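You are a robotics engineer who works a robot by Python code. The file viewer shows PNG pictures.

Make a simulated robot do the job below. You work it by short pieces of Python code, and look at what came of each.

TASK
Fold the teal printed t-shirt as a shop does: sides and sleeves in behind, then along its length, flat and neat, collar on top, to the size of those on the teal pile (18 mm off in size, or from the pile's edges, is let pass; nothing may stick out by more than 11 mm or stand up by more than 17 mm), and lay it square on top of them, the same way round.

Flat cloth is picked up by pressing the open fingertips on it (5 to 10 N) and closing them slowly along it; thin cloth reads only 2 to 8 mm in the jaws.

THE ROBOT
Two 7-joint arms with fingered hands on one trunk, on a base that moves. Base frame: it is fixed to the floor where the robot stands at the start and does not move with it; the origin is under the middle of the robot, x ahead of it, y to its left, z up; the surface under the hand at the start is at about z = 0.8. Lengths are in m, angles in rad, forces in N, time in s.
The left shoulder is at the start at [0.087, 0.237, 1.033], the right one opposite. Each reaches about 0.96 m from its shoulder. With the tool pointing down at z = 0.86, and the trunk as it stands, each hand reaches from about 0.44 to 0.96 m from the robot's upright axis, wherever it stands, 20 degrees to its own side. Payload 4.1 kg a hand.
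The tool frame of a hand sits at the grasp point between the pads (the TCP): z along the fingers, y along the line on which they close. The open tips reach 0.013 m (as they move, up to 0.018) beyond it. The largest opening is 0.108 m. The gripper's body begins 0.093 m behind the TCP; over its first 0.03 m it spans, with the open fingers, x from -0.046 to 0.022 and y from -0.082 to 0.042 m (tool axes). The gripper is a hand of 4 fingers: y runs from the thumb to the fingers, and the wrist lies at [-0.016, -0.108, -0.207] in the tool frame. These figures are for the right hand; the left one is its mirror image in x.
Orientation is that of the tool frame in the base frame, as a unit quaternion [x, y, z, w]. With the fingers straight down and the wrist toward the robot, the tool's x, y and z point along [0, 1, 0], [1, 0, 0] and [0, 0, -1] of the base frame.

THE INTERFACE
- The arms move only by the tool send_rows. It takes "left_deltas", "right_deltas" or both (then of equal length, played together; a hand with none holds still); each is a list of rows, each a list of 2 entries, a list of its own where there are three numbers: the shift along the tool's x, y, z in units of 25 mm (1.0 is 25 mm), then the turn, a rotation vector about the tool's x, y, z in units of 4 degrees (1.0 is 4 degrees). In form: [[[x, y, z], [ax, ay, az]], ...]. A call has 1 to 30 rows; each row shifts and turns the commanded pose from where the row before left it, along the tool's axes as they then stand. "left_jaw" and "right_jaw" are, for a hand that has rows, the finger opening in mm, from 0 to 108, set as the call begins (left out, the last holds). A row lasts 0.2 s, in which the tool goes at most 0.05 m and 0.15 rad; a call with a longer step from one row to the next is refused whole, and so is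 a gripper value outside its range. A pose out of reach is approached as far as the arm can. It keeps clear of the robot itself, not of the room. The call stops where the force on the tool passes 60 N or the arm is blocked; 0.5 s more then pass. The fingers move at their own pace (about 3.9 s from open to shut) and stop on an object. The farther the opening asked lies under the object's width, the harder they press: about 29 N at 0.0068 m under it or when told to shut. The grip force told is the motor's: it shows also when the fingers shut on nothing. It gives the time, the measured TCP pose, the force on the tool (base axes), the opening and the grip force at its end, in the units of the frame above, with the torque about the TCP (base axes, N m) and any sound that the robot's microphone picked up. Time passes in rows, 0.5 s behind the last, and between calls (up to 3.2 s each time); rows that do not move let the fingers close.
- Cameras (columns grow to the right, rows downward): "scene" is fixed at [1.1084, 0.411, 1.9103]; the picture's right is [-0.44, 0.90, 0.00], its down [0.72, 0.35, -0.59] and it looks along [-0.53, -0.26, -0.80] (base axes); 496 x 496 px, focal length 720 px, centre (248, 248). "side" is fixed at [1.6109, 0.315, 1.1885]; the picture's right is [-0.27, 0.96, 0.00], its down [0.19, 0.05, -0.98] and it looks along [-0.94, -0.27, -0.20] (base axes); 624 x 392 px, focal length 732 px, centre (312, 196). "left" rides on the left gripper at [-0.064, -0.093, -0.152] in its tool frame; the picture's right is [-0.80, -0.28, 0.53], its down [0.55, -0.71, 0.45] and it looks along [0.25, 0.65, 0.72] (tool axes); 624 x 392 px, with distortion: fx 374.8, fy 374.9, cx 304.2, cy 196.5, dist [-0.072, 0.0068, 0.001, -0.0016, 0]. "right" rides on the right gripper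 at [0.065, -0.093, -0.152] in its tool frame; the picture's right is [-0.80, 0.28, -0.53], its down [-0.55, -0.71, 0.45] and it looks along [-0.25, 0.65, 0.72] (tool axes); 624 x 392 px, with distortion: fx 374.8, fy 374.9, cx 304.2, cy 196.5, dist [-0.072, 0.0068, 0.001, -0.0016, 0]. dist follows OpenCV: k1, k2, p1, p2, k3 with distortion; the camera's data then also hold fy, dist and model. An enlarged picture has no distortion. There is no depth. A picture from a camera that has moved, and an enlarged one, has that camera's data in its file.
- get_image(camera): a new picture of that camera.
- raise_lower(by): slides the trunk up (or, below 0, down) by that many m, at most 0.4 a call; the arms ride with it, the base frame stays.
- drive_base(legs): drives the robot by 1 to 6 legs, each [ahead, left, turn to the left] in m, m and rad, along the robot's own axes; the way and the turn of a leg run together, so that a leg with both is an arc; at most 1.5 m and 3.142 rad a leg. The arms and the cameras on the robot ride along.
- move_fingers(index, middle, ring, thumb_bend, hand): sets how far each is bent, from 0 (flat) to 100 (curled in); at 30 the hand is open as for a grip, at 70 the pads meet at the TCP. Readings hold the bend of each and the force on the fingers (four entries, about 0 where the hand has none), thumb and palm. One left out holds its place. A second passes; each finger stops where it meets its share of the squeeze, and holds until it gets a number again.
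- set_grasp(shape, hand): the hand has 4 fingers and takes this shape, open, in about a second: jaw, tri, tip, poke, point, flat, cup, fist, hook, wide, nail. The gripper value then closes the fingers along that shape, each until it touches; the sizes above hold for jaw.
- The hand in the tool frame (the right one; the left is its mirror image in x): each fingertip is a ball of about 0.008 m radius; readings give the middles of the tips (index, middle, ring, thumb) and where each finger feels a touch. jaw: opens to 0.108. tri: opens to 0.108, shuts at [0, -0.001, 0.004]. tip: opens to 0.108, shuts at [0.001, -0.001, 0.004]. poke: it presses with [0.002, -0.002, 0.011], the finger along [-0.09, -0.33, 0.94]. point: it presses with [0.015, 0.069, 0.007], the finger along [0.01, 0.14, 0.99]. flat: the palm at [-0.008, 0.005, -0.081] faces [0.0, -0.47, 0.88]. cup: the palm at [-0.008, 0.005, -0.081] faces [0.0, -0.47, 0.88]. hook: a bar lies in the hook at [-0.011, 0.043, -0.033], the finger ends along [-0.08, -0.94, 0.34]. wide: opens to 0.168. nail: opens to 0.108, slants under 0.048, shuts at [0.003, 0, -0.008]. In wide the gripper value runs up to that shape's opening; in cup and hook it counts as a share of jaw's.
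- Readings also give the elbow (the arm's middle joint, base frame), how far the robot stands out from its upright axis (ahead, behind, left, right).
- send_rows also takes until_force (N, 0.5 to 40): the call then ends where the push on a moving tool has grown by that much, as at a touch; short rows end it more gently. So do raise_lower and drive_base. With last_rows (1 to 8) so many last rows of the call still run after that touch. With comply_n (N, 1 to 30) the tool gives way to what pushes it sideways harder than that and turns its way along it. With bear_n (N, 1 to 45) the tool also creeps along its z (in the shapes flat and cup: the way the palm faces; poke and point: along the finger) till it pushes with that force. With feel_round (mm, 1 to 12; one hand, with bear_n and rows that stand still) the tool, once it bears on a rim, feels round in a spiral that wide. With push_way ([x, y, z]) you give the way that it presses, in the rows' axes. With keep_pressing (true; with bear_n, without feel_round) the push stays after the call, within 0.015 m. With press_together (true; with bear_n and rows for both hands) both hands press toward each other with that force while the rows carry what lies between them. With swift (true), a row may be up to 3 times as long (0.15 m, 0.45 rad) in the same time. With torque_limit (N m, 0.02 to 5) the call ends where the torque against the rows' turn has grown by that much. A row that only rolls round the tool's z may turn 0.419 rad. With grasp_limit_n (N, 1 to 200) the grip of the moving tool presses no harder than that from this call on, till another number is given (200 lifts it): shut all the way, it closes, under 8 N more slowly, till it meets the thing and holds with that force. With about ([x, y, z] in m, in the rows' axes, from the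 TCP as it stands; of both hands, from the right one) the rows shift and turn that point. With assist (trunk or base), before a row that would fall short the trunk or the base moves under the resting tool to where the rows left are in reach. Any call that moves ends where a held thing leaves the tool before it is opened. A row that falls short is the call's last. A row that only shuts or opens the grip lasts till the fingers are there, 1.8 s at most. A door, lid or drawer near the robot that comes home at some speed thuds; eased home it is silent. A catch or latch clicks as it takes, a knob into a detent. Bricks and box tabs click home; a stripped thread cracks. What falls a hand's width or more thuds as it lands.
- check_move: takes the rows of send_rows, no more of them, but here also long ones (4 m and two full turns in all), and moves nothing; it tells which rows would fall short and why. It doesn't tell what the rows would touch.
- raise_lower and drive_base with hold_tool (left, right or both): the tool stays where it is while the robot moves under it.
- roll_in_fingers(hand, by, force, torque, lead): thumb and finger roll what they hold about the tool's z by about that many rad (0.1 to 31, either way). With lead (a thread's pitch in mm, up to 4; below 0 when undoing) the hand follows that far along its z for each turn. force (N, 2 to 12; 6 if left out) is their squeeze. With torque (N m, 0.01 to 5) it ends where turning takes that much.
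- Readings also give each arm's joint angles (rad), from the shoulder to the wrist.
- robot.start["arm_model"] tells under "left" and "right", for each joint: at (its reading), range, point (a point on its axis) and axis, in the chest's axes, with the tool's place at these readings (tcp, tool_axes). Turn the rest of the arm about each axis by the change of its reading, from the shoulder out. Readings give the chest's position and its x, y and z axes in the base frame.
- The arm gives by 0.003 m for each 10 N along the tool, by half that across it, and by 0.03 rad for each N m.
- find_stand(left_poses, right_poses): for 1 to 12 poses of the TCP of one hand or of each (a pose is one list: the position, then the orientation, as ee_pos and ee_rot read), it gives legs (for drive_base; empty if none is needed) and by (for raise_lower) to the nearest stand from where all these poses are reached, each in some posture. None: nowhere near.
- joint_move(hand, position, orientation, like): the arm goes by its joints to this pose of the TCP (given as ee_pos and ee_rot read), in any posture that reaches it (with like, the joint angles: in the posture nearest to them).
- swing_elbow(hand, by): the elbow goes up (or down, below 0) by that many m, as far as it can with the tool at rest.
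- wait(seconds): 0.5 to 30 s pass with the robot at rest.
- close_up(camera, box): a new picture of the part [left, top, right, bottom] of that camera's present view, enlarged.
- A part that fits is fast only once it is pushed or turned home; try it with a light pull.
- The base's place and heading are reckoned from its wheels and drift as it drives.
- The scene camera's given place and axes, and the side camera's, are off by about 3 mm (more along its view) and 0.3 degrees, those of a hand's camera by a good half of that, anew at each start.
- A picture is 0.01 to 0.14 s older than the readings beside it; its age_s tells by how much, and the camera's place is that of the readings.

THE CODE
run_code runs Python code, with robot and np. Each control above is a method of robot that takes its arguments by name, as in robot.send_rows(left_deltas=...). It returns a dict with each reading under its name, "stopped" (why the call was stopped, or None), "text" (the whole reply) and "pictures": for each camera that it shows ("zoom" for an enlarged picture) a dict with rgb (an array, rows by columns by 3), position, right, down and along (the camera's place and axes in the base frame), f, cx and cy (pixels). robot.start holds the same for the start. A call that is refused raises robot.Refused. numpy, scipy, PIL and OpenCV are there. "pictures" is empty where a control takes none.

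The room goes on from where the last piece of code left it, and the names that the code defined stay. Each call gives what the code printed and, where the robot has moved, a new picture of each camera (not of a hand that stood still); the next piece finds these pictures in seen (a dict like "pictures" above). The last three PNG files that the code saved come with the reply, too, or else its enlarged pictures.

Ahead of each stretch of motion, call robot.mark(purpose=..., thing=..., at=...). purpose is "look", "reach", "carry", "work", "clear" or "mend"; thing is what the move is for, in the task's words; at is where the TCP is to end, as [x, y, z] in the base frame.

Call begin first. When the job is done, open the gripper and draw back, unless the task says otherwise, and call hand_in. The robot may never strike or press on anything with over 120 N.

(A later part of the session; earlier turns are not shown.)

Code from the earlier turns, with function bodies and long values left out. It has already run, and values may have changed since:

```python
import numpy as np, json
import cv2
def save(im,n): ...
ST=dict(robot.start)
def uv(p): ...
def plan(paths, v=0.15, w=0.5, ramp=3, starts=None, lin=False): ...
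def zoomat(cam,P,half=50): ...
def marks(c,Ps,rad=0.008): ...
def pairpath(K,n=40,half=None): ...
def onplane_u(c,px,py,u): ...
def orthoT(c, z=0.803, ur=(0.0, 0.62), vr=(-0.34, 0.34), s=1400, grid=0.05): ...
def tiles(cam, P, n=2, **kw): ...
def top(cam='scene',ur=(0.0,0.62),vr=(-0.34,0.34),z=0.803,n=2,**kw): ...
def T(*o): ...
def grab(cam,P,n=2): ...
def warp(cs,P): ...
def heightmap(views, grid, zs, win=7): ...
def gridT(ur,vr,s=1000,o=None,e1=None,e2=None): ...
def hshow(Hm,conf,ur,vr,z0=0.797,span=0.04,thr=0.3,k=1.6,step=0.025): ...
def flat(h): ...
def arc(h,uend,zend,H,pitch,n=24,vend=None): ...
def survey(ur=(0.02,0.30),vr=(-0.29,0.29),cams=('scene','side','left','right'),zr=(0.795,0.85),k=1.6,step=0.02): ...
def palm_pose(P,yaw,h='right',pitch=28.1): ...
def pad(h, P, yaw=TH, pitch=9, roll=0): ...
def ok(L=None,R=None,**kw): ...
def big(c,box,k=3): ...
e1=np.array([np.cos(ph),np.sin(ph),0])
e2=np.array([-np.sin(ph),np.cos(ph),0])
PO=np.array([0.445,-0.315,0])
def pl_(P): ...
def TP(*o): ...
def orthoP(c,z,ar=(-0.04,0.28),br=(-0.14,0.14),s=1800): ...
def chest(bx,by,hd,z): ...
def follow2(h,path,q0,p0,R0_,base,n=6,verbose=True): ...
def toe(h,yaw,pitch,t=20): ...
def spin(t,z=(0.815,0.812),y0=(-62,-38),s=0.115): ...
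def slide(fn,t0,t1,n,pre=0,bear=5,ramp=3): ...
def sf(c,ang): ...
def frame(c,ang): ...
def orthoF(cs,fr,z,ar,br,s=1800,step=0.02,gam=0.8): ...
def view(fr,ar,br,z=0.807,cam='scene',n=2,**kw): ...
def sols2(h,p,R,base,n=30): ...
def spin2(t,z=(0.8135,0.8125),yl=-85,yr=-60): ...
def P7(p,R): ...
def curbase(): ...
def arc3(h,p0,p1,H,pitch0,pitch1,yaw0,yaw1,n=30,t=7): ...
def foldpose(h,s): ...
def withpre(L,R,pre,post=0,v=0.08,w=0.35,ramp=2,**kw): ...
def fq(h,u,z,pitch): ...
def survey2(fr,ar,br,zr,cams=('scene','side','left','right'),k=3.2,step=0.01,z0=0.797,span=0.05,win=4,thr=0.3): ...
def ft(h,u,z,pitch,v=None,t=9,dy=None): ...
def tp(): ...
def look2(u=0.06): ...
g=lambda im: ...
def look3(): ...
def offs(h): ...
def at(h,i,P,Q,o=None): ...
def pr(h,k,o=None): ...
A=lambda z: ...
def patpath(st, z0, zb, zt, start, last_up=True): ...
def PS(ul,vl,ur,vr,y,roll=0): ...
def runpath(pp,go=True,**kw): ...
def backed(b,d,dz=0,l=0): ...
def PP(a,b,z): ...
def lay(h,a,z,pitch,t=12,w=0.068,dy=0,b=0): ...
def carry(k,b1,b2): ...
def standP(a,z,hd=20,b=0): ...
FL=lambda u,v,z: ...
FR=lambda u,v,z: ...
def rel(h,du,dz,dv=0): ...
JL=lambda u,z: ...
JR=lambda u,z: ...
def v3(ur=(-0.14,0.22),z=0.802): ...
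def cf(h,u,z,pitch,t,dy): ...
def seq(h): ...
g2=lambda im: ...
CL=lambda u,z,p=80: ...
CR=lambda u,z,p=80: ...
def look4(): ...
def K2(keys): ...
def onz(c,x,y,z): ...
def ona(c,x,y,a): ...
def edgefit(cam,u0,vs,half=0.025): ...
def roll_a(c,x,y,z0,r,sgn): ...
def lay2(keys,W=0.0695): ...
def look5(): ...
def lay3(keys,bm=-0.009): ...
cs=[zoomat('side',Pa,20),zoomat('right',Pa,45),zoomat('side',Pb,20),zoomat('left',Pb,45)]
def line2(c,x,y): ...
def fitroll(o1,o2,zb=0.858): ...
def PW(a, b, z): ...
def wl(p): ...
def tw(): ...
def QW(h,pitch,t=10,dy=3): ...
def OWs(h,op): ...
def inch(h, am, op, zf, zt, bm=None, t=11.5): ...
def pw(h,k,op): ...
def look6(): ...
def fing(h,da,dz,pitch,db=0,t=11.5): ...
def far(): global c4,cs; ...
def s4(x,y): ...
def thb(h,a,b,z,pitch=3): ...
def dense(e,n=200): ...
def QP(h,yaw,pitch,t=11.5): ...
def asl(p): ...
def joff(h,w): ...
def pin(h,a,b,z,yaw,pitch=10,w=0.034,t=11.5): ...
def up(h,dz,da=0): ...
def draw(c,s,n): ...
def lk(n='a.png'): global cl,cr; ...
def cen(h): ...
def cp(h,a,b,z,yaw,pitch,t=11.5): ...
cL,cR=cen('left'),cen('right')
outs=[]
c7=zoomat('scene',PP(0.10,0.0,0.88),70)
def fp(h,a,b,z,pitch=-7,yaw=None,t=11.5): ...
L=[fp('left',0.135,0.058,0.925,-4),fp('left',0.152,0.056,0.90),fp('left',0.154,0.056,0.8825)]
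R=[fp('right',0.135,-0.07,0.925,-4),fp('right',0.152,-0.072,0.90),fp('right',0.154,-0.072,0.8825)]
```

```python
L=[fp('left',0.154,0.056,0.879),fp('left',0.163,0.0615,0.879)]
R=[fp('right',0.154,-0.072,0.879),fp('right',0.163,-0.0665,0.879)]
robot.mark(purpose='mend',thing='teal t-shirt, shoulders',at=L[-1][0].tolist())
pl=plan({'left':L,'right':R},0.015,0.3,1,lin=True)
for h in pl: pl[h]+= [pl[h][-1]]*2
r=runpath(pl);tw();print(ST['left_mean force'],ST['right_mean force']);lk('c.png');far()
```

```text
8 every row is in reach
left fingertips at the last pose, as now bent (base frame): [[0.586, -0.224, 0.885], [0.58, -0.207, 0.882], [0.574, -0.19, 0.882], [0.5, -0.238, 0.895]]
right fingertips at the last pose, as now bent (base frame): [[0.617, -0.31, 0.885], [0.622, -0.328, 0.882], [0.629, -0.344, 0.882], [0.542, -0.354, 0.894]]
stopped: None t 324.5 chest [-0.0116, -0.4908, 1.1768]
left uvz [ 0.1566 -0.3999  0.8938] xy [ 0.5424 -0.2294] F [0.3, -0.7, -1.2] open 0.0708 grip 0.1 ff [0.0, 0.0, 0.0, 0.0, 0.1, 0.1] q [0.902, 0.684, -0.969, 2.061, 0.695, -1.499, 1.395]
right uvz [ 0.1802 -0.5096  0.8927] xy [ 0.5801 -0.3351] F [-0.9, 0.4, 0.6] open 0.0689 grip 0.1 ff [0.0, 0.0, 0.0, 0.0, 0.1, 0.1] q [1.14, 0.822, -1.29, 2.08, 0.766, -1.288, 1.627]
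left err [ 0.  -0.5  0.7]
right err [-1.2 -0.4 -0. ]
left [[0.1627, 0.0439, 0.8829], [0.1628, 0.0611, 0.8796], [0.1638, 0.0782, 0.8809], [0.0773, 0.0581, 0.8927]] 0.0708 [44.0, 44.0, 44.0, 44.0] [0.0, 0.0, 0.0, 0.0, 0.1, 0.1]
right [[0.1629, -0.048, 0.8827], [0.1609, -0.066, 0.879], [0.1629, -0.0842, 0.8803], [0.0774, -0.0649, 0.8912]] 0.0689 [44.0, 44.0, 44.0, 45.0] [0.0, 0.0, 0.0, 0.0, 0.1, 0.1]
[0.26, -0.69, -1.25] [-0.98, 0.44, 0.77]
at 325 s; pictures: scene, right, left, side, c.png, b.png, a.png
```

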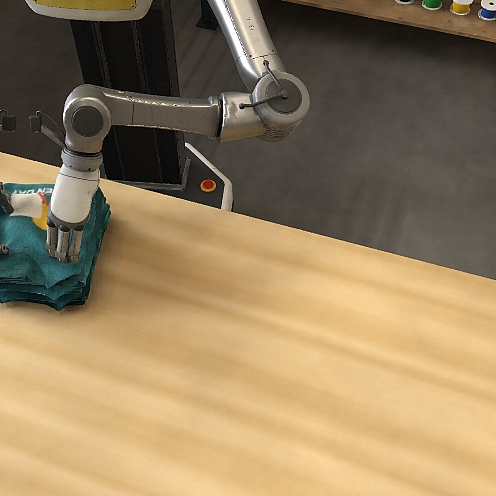

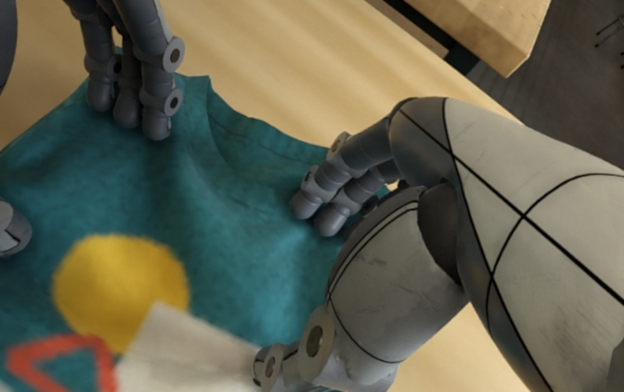

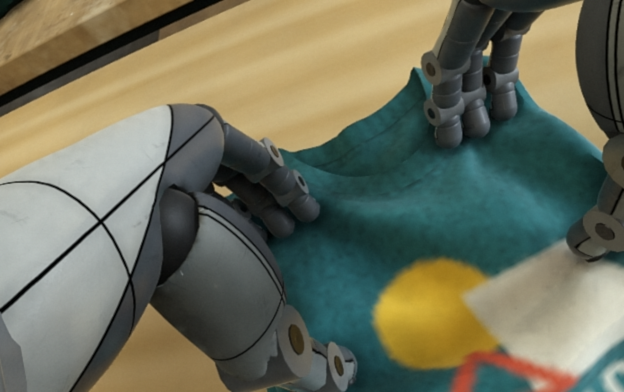

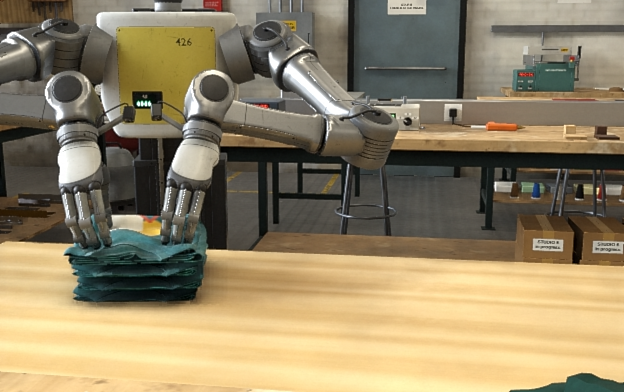

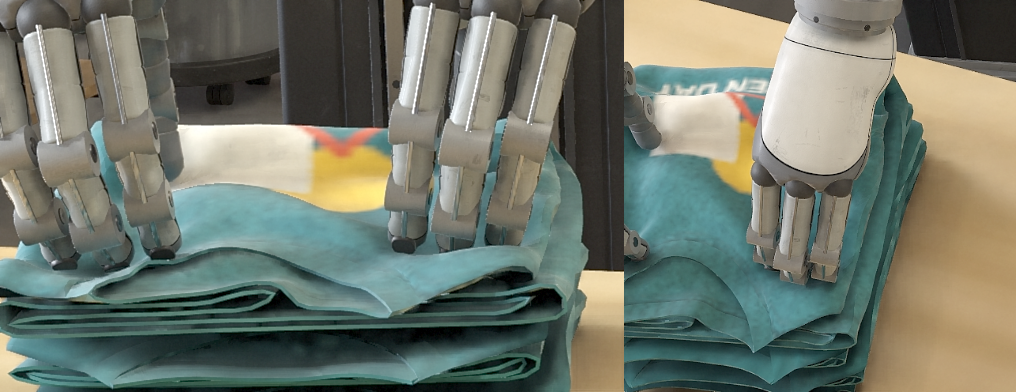

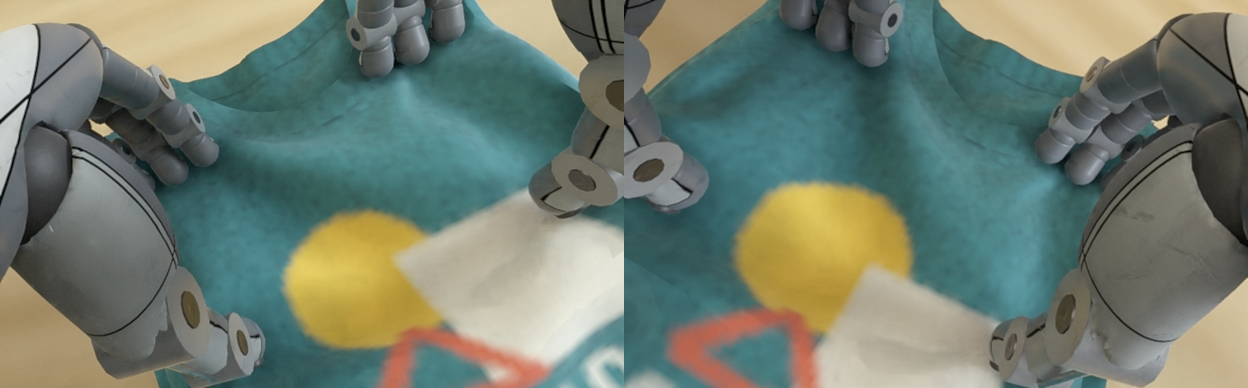

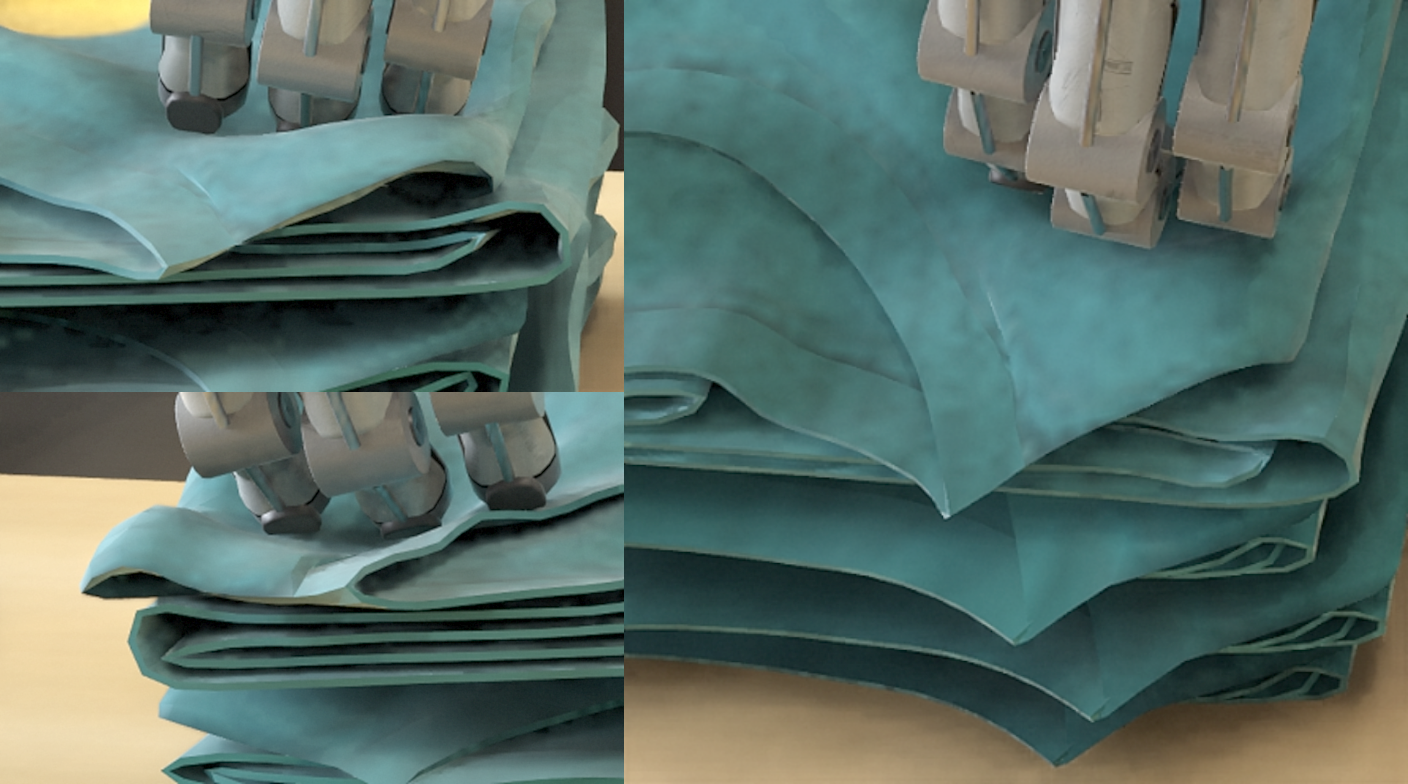

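```python
for n,p,q in [('tipL',(162,273),(946,516)),('hemL',(568,250),(1358,478)),('shL',(492,178),(1293,361))]:
    print(n,TP((cs[0],*p),s4(*q)))
for a_ in(0.20,0.21,0.22,0.23):
    print(a_,'tipR',ona(cs[1],352,590-392,a_),'shR',ona(cs[1],82,592-392,a_),'hemR',ona(cs[1],130,642-392,a_))
o_,m_=view((PO-0.006*e2,e1,e2),(0.0,0.26),(-0.13,0.13),z=0.874,cam='left',s=2800)
o2,m_=view((PO-0.006*e2,e1,e2),(0.0,0.26),(-0.13,0.13),z=0.874,cam='right',s=2800)
save(g(np.hstack([o_,o2])),'b.png')
```

```text
tipL (array([0.2252, 0.0436, 0.8695]), [array([-0.8, -0.6]), array([0.8, 0.1])])
hemL (array([0.2099, 0.1055, 0.8672]), [array([2.5, 0.5]), array([-1.4, -0.5])])
shL (array([0.1937, 0.0925, 0.8747]), [array([2.2, 0.4]), array([-1.2, -0.4])])
0.2 tipR [ 0.2    -0.0662  0.8719] shR [ 0.2    -0.1081  0.8724] hemR [ 0.2    -0.1012  0.8641]
0.21 tipR [ 0.21   -0.0639  0.8747] shR [ 0.21   -0.1053  0.8753] hemR [ 0.21   -0.0985  0.867 ]
0.22 tipR [ 0.22   -0.0616  0.8775] shR [ 0.22   -0.1026  0.8781] hemR [ 0.22   -0.0959  0.8699]
0.23 tipR [ 0.23   -0.0592  0.8804] shR [ 0.23   -0.0999  0.8809] hemR [ 0.23   -0.0932  0.8728]
at 325 s; pictures: b.png
```

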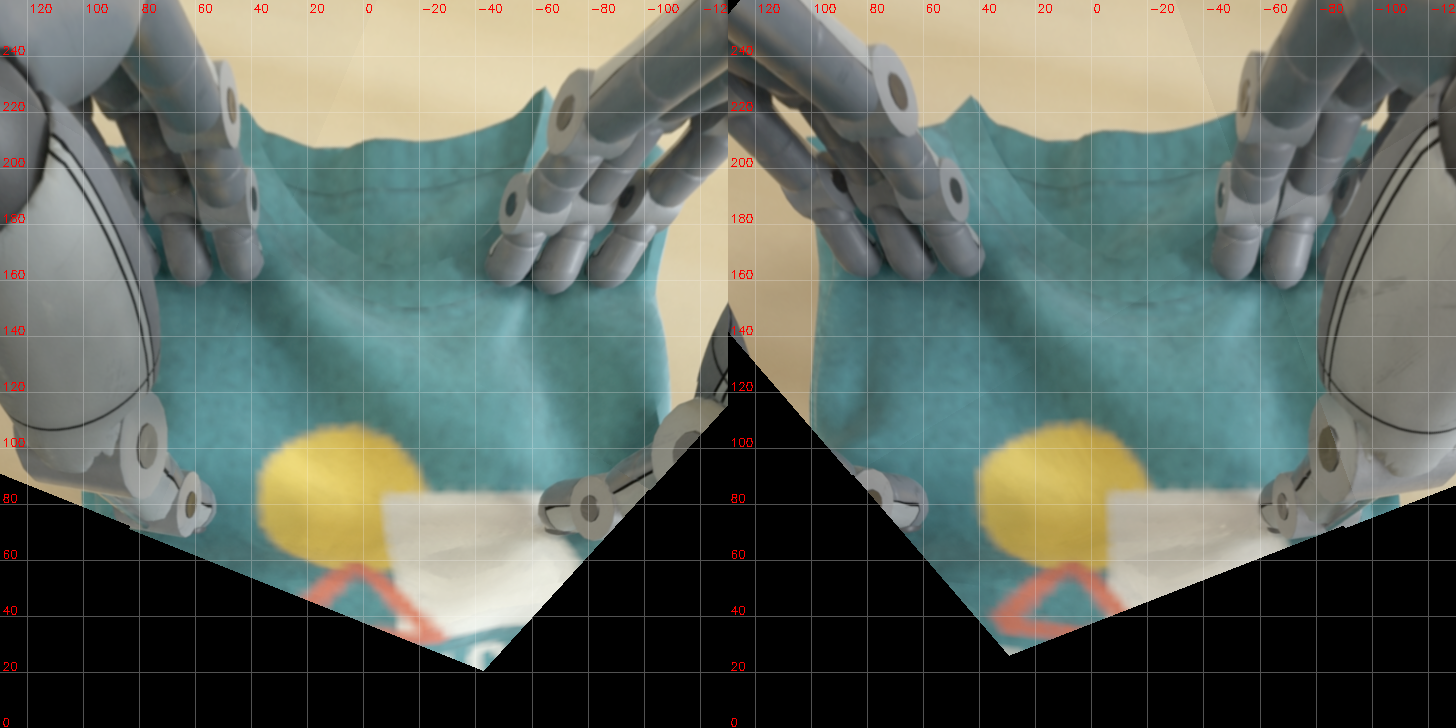

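```python
L=[fp('left',0.177,0.0685,0.879)]
R=[fp('right',0.176,-0.060,0.879)]
robot.mark(purpose='mend',thing='teal t-shirt, shoulders',at=L[-1][0].tolist())
pl=plan({'left':L,'right':R},0.018,0.3,1,lin=True)
r=runpath(pl);tw();lk('c.png');far()
```

```text
6 every row is in reach
left fingertips at the last pose, as now bent (base frame): [[0.596, -0.213, 0.884], [0.591, -0.196, 0.882], [0.585, -0.179, 0.882], [0.511, -0.226, 0.894]]
right fingertips at the last pose, as now bent (base frame): [[0.629, -0.3, 0.886], [0.635, -0.316, 0.882], [0.641, -0.334, 0.882], [0.554, -0.344, 0.894]]
stopped: None t 326.4 chest [-0.0115, -0.4907, 1.1781]
left uvz [ 0.1689 -0.3894  0.8926] xy [ 0.5533 -0.2174] F [1.2, -0.9, -3.4] open 0.0703 grip 0.1 ff [0.1, 0.0, 0.1, 0.0, 0.1, 0.0] q [0.906, 0.691, -0.962, 2.018, 0.707, -1.468, 1.36]
right uvz [ 0.194  -0.5007  0.8936] xy [ 0.5926 -0.3245] F [-0.6, -1.8, -1.7] open 0.0691 grip 0.1 ff [0.1, 0.1, 0.1, 0.1, 0.0, 0.0] q [1.157, 0.805, -1.293, 2.025, 0.789, -1.251, 1.597]
left err [ 0.1  0.3 -0.5]
right err [0.2 0.1 0.7]
left [[0.177, 0.0516, 0.8817], [0.1765, 0.0688, 0.8796], [0.1765, 0.0867, 0.8798], [0.0916, 0.0659, 0.8915]] 0.0703 [44.0, 45.0, 45.0, 44.0] [0.1, 0.0, 0.1, 0.0, 0.1, 0.0]
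right [[0.1782, -0.0417, 0.8836], [0.1778, -0.0593, 0.8803], [0.1778, -0.0783, 0.879], [0.0928, -0.0594, 0.8922]] 0.0691 [44.0, 44.0, 44.0, 45.0] [0.1, 0.1, 0.1, 0.1, 0.0, 0.0]
at 327 s; pictures: scene, right, left, side, c.png, b.png, a.png
```

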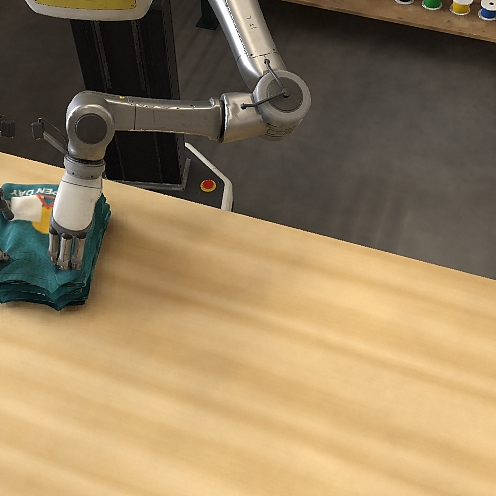

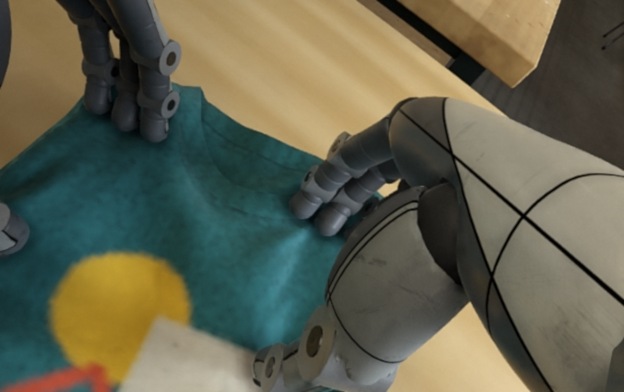

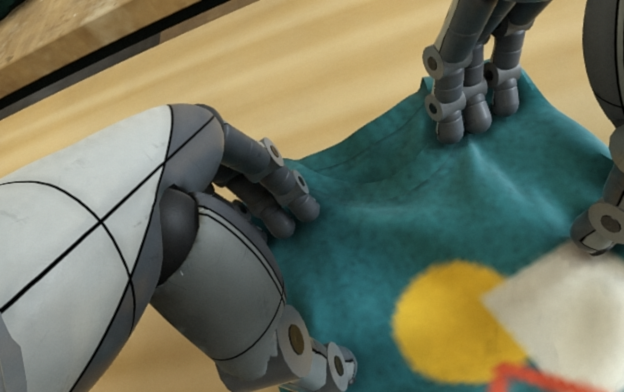

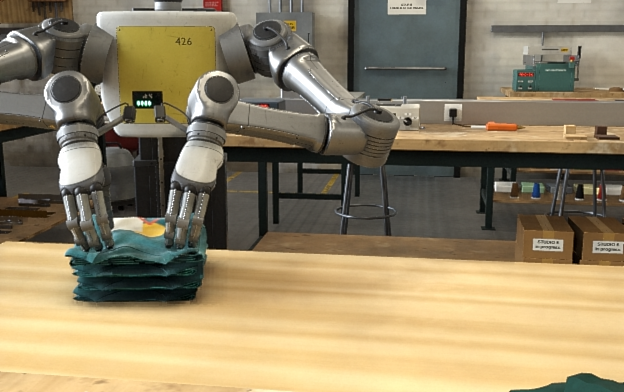

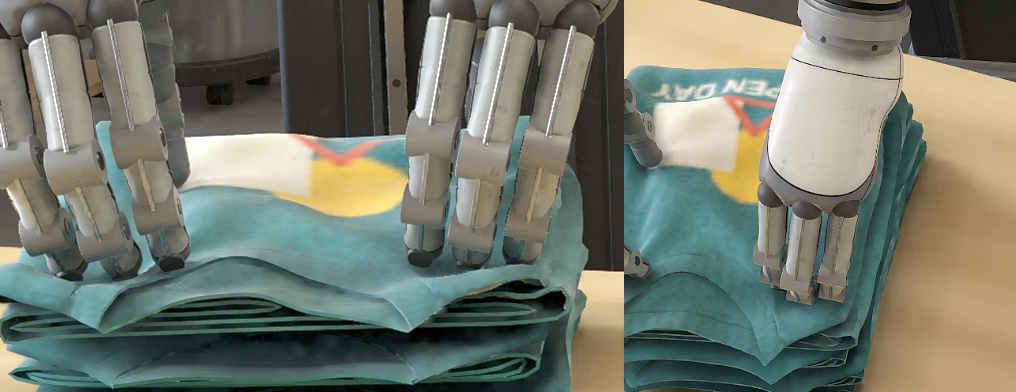

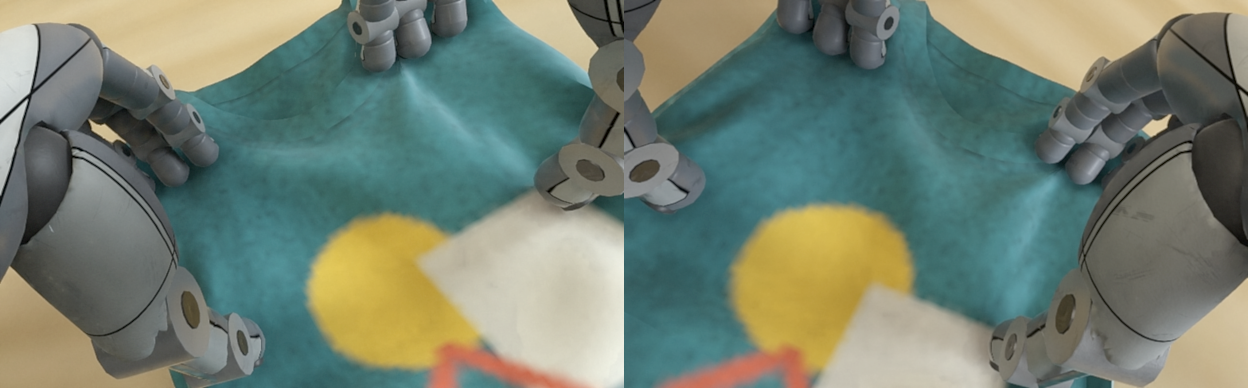

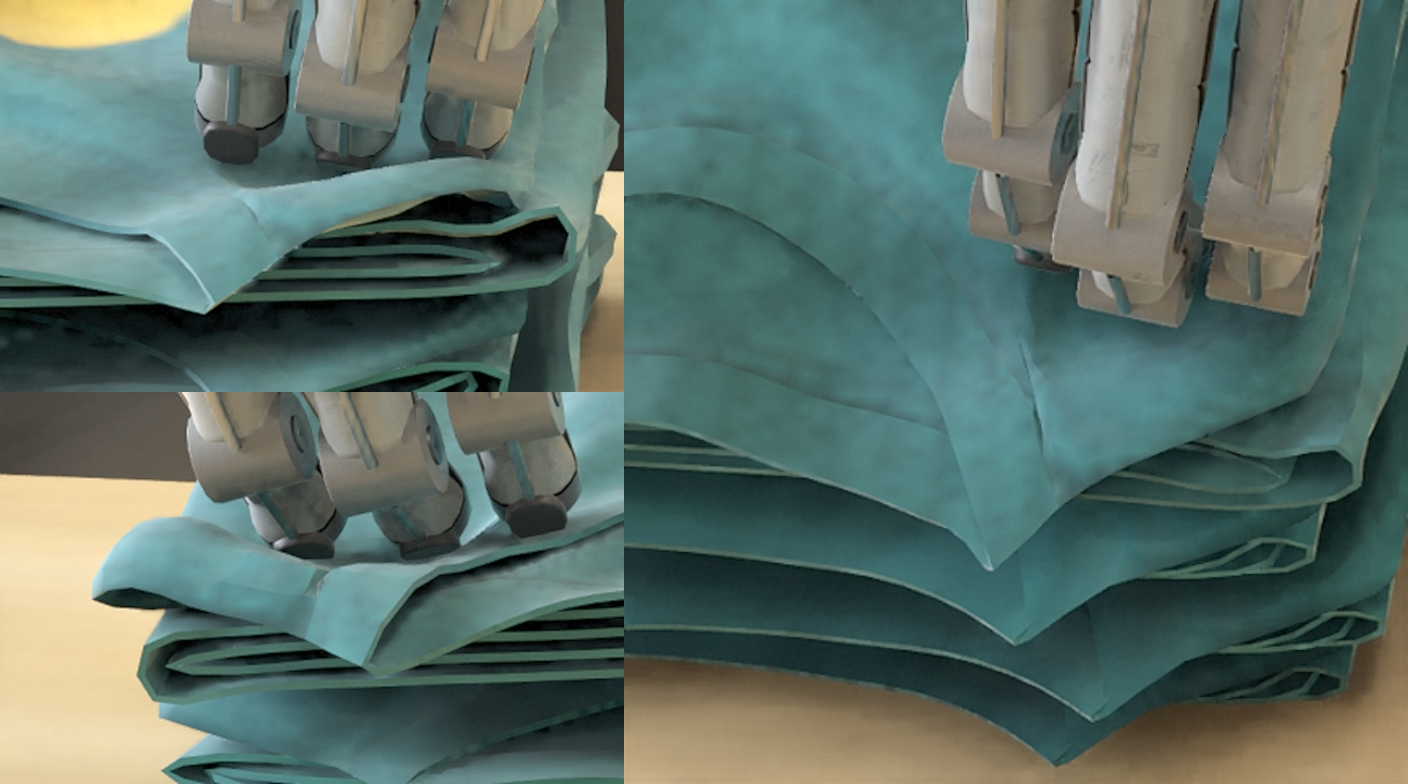

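```python
for n,p,q in [('tipL',(206,311),(989,569)),('hemL',(574,245),(1362,478)),('shL',(515,192),(1310,392)),('pile tipL',(212,398),(1016,643))]:
    print(n,TP((cs[0],*p),s4(*q)))
for a_ in(0.21,0.22,0.23,0.24):
    print(a_,'tipR',ona(cs[1],370,672-392,a_),'shR',ona(cs[1],93,598-392,a_),'hemR',ona(cs[1],138,672-392,a_))
o_,m_=view((PO-0.006*e2,e1,e2),(0.0,0.26),(-0.13,0.13),z=0.872,cam='left',s=2800)
o2,m_=view((PO-0.006*e2,e1,e2),(0.0,0.26),(-0.13,0.13),z=0.872,cam='right',s=2800)
save(g(np.hstack([o_,o2])),'b.png')
c7=zoomat('scene',PP(0.10,0.0,0.88),70);save(g(cv2.resize(c7['rgb'],(992,992))),'c.png')
```

```text
tipL (array([0.2315, 0.0511, 0.865 ]), [array([ 0.3, -0.2]), array([ 0.1, -0. ])])
hemL (array([0.2105, 0.1065, 0.8682]), [array([2.4, 0.5]), array([-1.3, -0.4])])
shL (array([0.1987, 0.0964, 0.8738]), [array([1.6, 0.2]), array([-0.8, -0.3])])
pile tipL (array([0.2368, 0.0531, 0.8523]), [array([6.4, 1.7]), array([-3.8, -1. ])])
0.21 tipR [ 0.21   -0.0619  0.8613] shR [ 0.21   -0.1037  0.8743] hemR [ 0.21   -0.0976  0.8621]
0.22 tipR [ 0.22   -0.0596  0.8642] shR [ 0.22   -0.101   0.8771] hemR [ 0.22  -0.095  0.865]
0.23 tipR [ 0.23   -0.0573  0.8672] shR [ 0.23   -0.0983  0.8799] hemR [ 0.23   -0.0923  0.868 ]
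0.24 tipR [ 0.24   -0.055   0.8701] shR [ 0.24   -0.0956  0.8828] hemR [ 0.24   -0.0897  0.8709]
at 327 s; pictures: b.png, c.png
```

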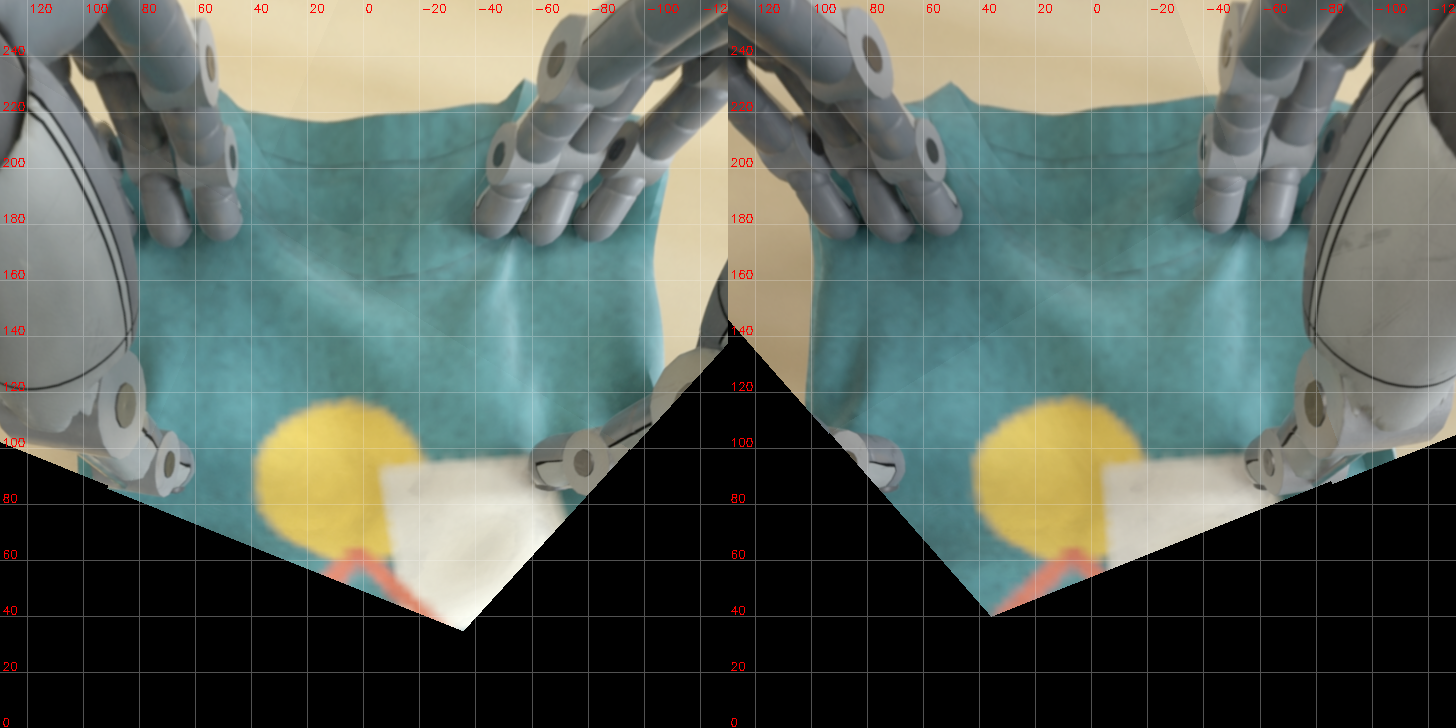

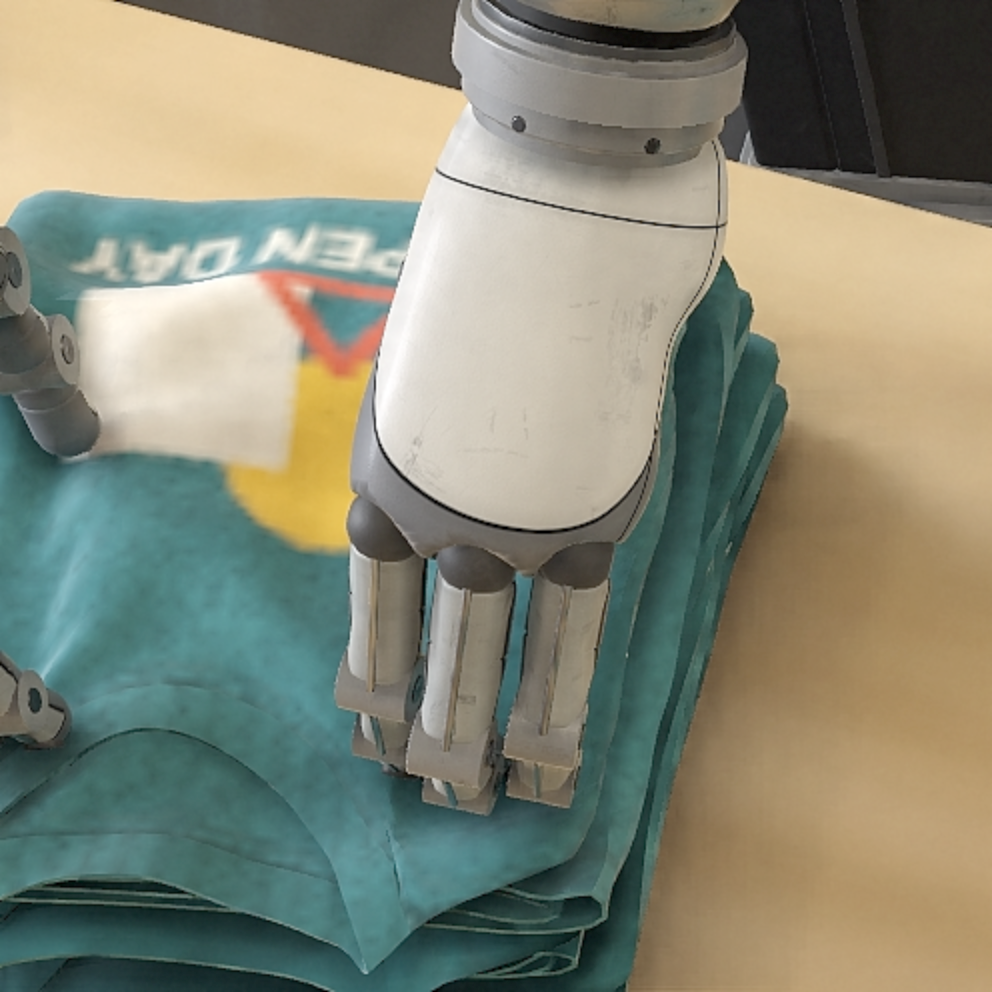

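```python
L=[fp('left',0.1765,0.0688,0.8772),fp('left',0.1845,0.0715,0.8772)]
R=[fp('right',0.1778,-0.0593,0.8785),fp('right',0.1835,-0.0568,0.8785)]
robot.mark(purpose='mend',thing='teal t-shirt, shoulders',at=L[-1][0].tolist())
pl=plan({'left':L,'right':R},0.012,0.3,1,lin=True)
r=runpath(pl);tw();lk('c.png');far()
```

```text
6 every row is in reach
left fingertips at the last pose, as now bent (base frame): [[0.603, -0.207, 0.882], [0.597, -0.191, 0.879], [0.591, -0.173, 0.88], [0.518, -0.221, 0.891]]
right fingertips at the last pose, as now bent (base frame): [[0.633, -0.296, 0.884], [0.639, -0.312, 0.88], [0.646, -0.33, 0.879], [0.558, -0.339, 0.893]]
stopped: None t 328.2 chest [-0.0119, -0.4909, 1.1781]
left uvz [ 0.1758 -0.3848  0.8902] xy [ 0.5595 -0.212 ] F [-0.3, -2.4, -3.0] open 0.0703 grip 0.0 ff [0.0, 0.0, 0.0, 0.1, 0.0, 0.0] q [0.906, 0.691, -0.96, 1.993, 0.705, -1.445, 1.337]
right uvz [ 0.1989 -0.4972  0.892 ] xy [ 0.597  -0.3204] F [-2.0, -2.1, 1.0] open 0.0691 grip 0.0 ff [0.1, 0.1, 0.0, 0.0, 0.0, 0.0] q [1.162, 0.789, -1.297, 2.0, 0.787, -1.26, 1.597]
left err [-0.4  0.2  0.1]
right err [-0.  -0.5  0.2]
left [[0.1847, 0.0544, 0.8796], [0.1843, 0.0716, 0.8776], [0.1866, 0.09, 0.8779], [0.0993, 0.0692, 0.8887]] 0.0703 [44.0, 44.0, 44.0, 44.0] [0.0, 0.0, 0.0, 0.1, 0.0, 0.0]
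right [[0.1838, -0.0397, 0.8819], [0.1831, -0.0585, 0.879], [0.1831, -0.0763, 0.8777], [0.0983, -0.0566, 0.8906]] 0.0691 [44.0, 44.0, 44.0, 45.0] [0.1, 0.1, 0.0, 0.0, 0.0, 0.0]
at 328 s; pictures: scene, right, left, side, c.png, b.png, a.png
```

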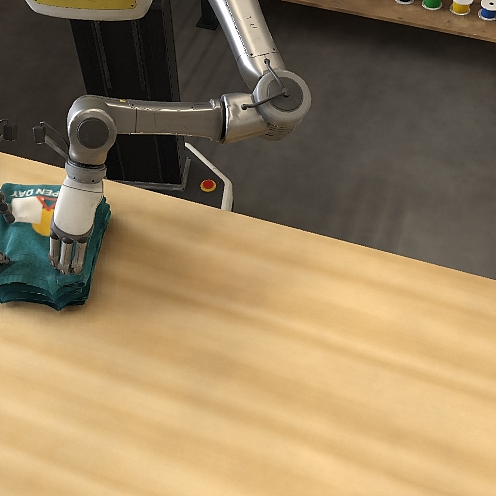

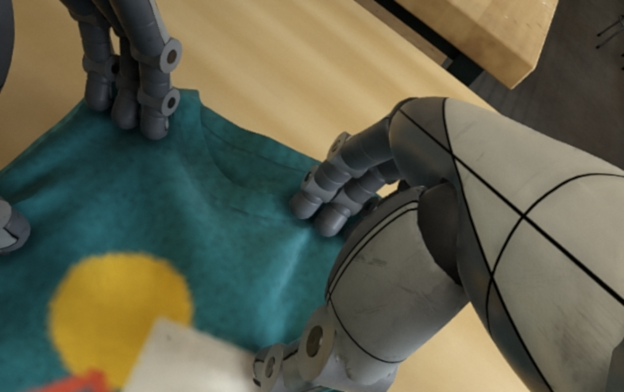

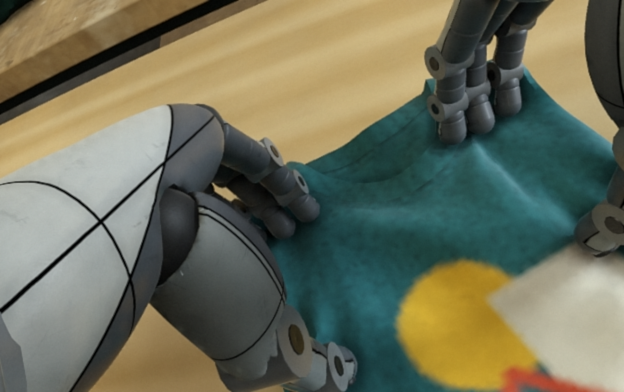

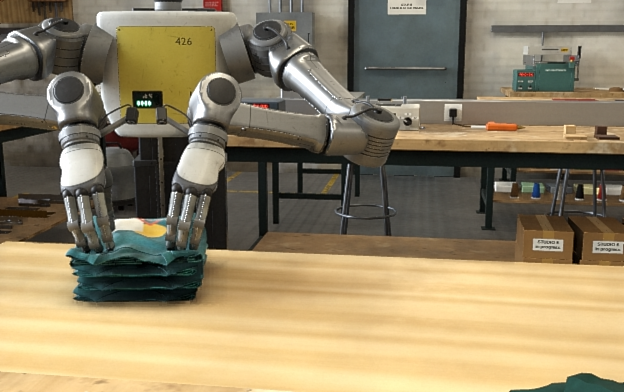

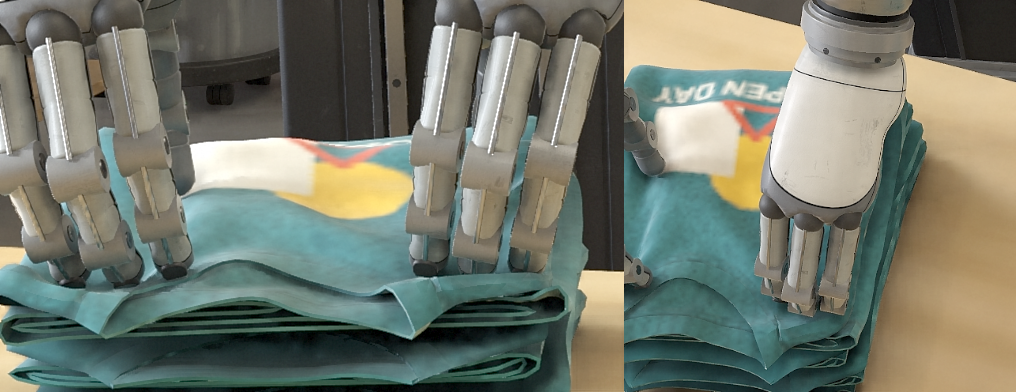

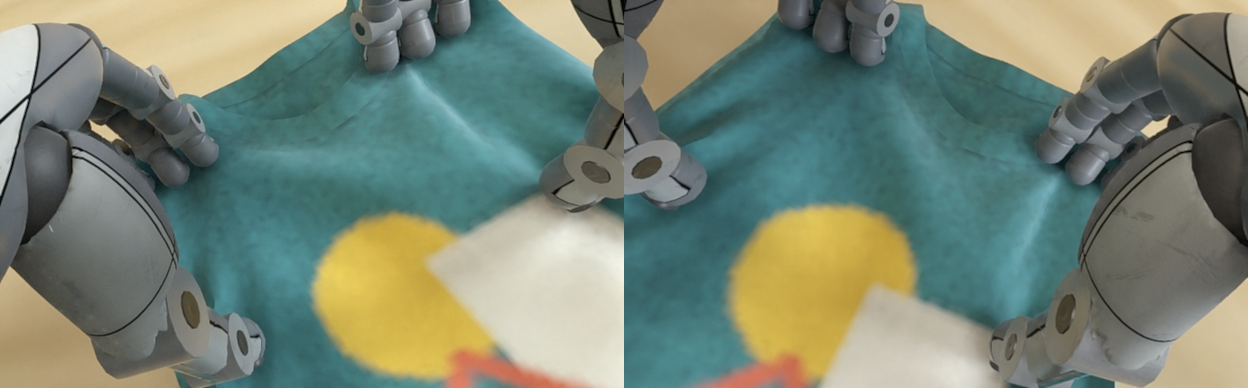

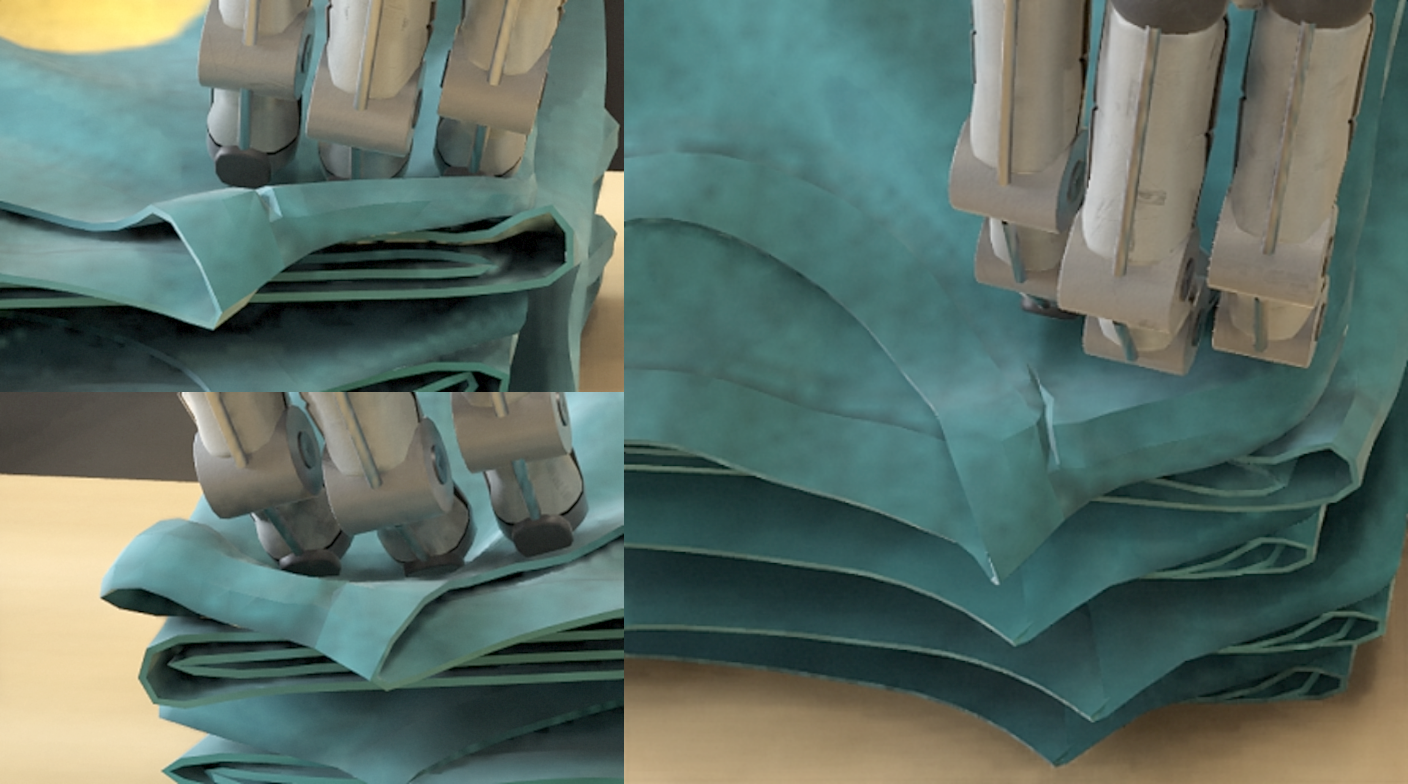

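```python
L=[fp('left',0.1845,0.0715,0.897),fp('left',0.15,0.072,0.93,-3),fp('left',0.06,0.072,0.94,3)]
R=[fp('right',0.1835,-0.057,0.898),fp('right',0.15,-0.062,0.93,-3),fp('right',0.06,-0.07,0.94,3)]
if ok(L,R,v=0.09):
    robot.mark(purpose='mend',thing='teal t-shirt, fold edge',at=L[-1][0].tolist())
    r=withpre(L,R,0,v=0.09);tw()
    far()
    c8=zoomat('side',PP(0.11,0,0.885),46);c7=zoomat('scene',PP(0.10,0.0,0.88),70)
    save(g(np.hstack([cv2.resize(c8['rgb'],(936,588)),cv2.resize(c7['rgb'],(588,588))])),'c.png')
    outs=[]
    for cam in('left','right'):
        o_,m_=view((PO-0.006*e2,e1,e2),(-0.06,0.26),(-0.13,0.13),z=0.877,cam=cam,s=2400);outs.append(o_)
    save(g(np.hstack(outs)),'b.png')
```

```text
12 rows; every row is in reach
stopped: None t 330.9 chest [-0.0122, -0.4908, 1.1773]
left uvz [ 0.0537 -0.411   0.9452] xy [ 0.4418 -0.2538] F [0.2, 0.0, -0.5] open 0.0708 grip 0.1 ff [0.0, 0.0, 0.0, 0.1, 0.1, 0.0] q [0.84, 0.761, -1.016, 2.492, 0.482, -1.719, 1.59]
right uvz [ 0.0799 -0.5336  0.9448] xy [ 0.4837 -0.3719] F [2.0, -0.1, -0.2] open 0.0691 grip 0.1 ff [0.0, 0.0, 0.0, 0.0, 0.0, 0.0] q [1.119, 0.89, -1.332, 2.496, 0.527, -1.548, 1.874]
left err mm [ 0.7 -0.4 -0.4] 11 rows
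right err mm [-0.   0.6 -0.9] 11 rows
left [[0.0606, 0.0544, 0.9416], [0.0623, 0.0716, 0.9389], [0.0625, 0.09, 0.94], [-0.0252, 0.0684, 0.9366]] 0.0708 [44.0, 44.0, 44.0, 44.0] [0.0, 0.0, 0.0, 0.1, 0.1, 0.0]
right [[0.0604, -0.0507, 0.942], [0.0601, -0.0694, 0.9388], [0.0604, -0.0872, 0.9374], [-0.0254, -0.0675, 0.9363]] 0.0691 [44.0, 44.0, 44.0, 45.0] [0.0, 0.0, 0.0, 0.0, 0.0, 0.0]
at 331 s; pictures: scene, right, left, side, a.png, c.png, b.png
```

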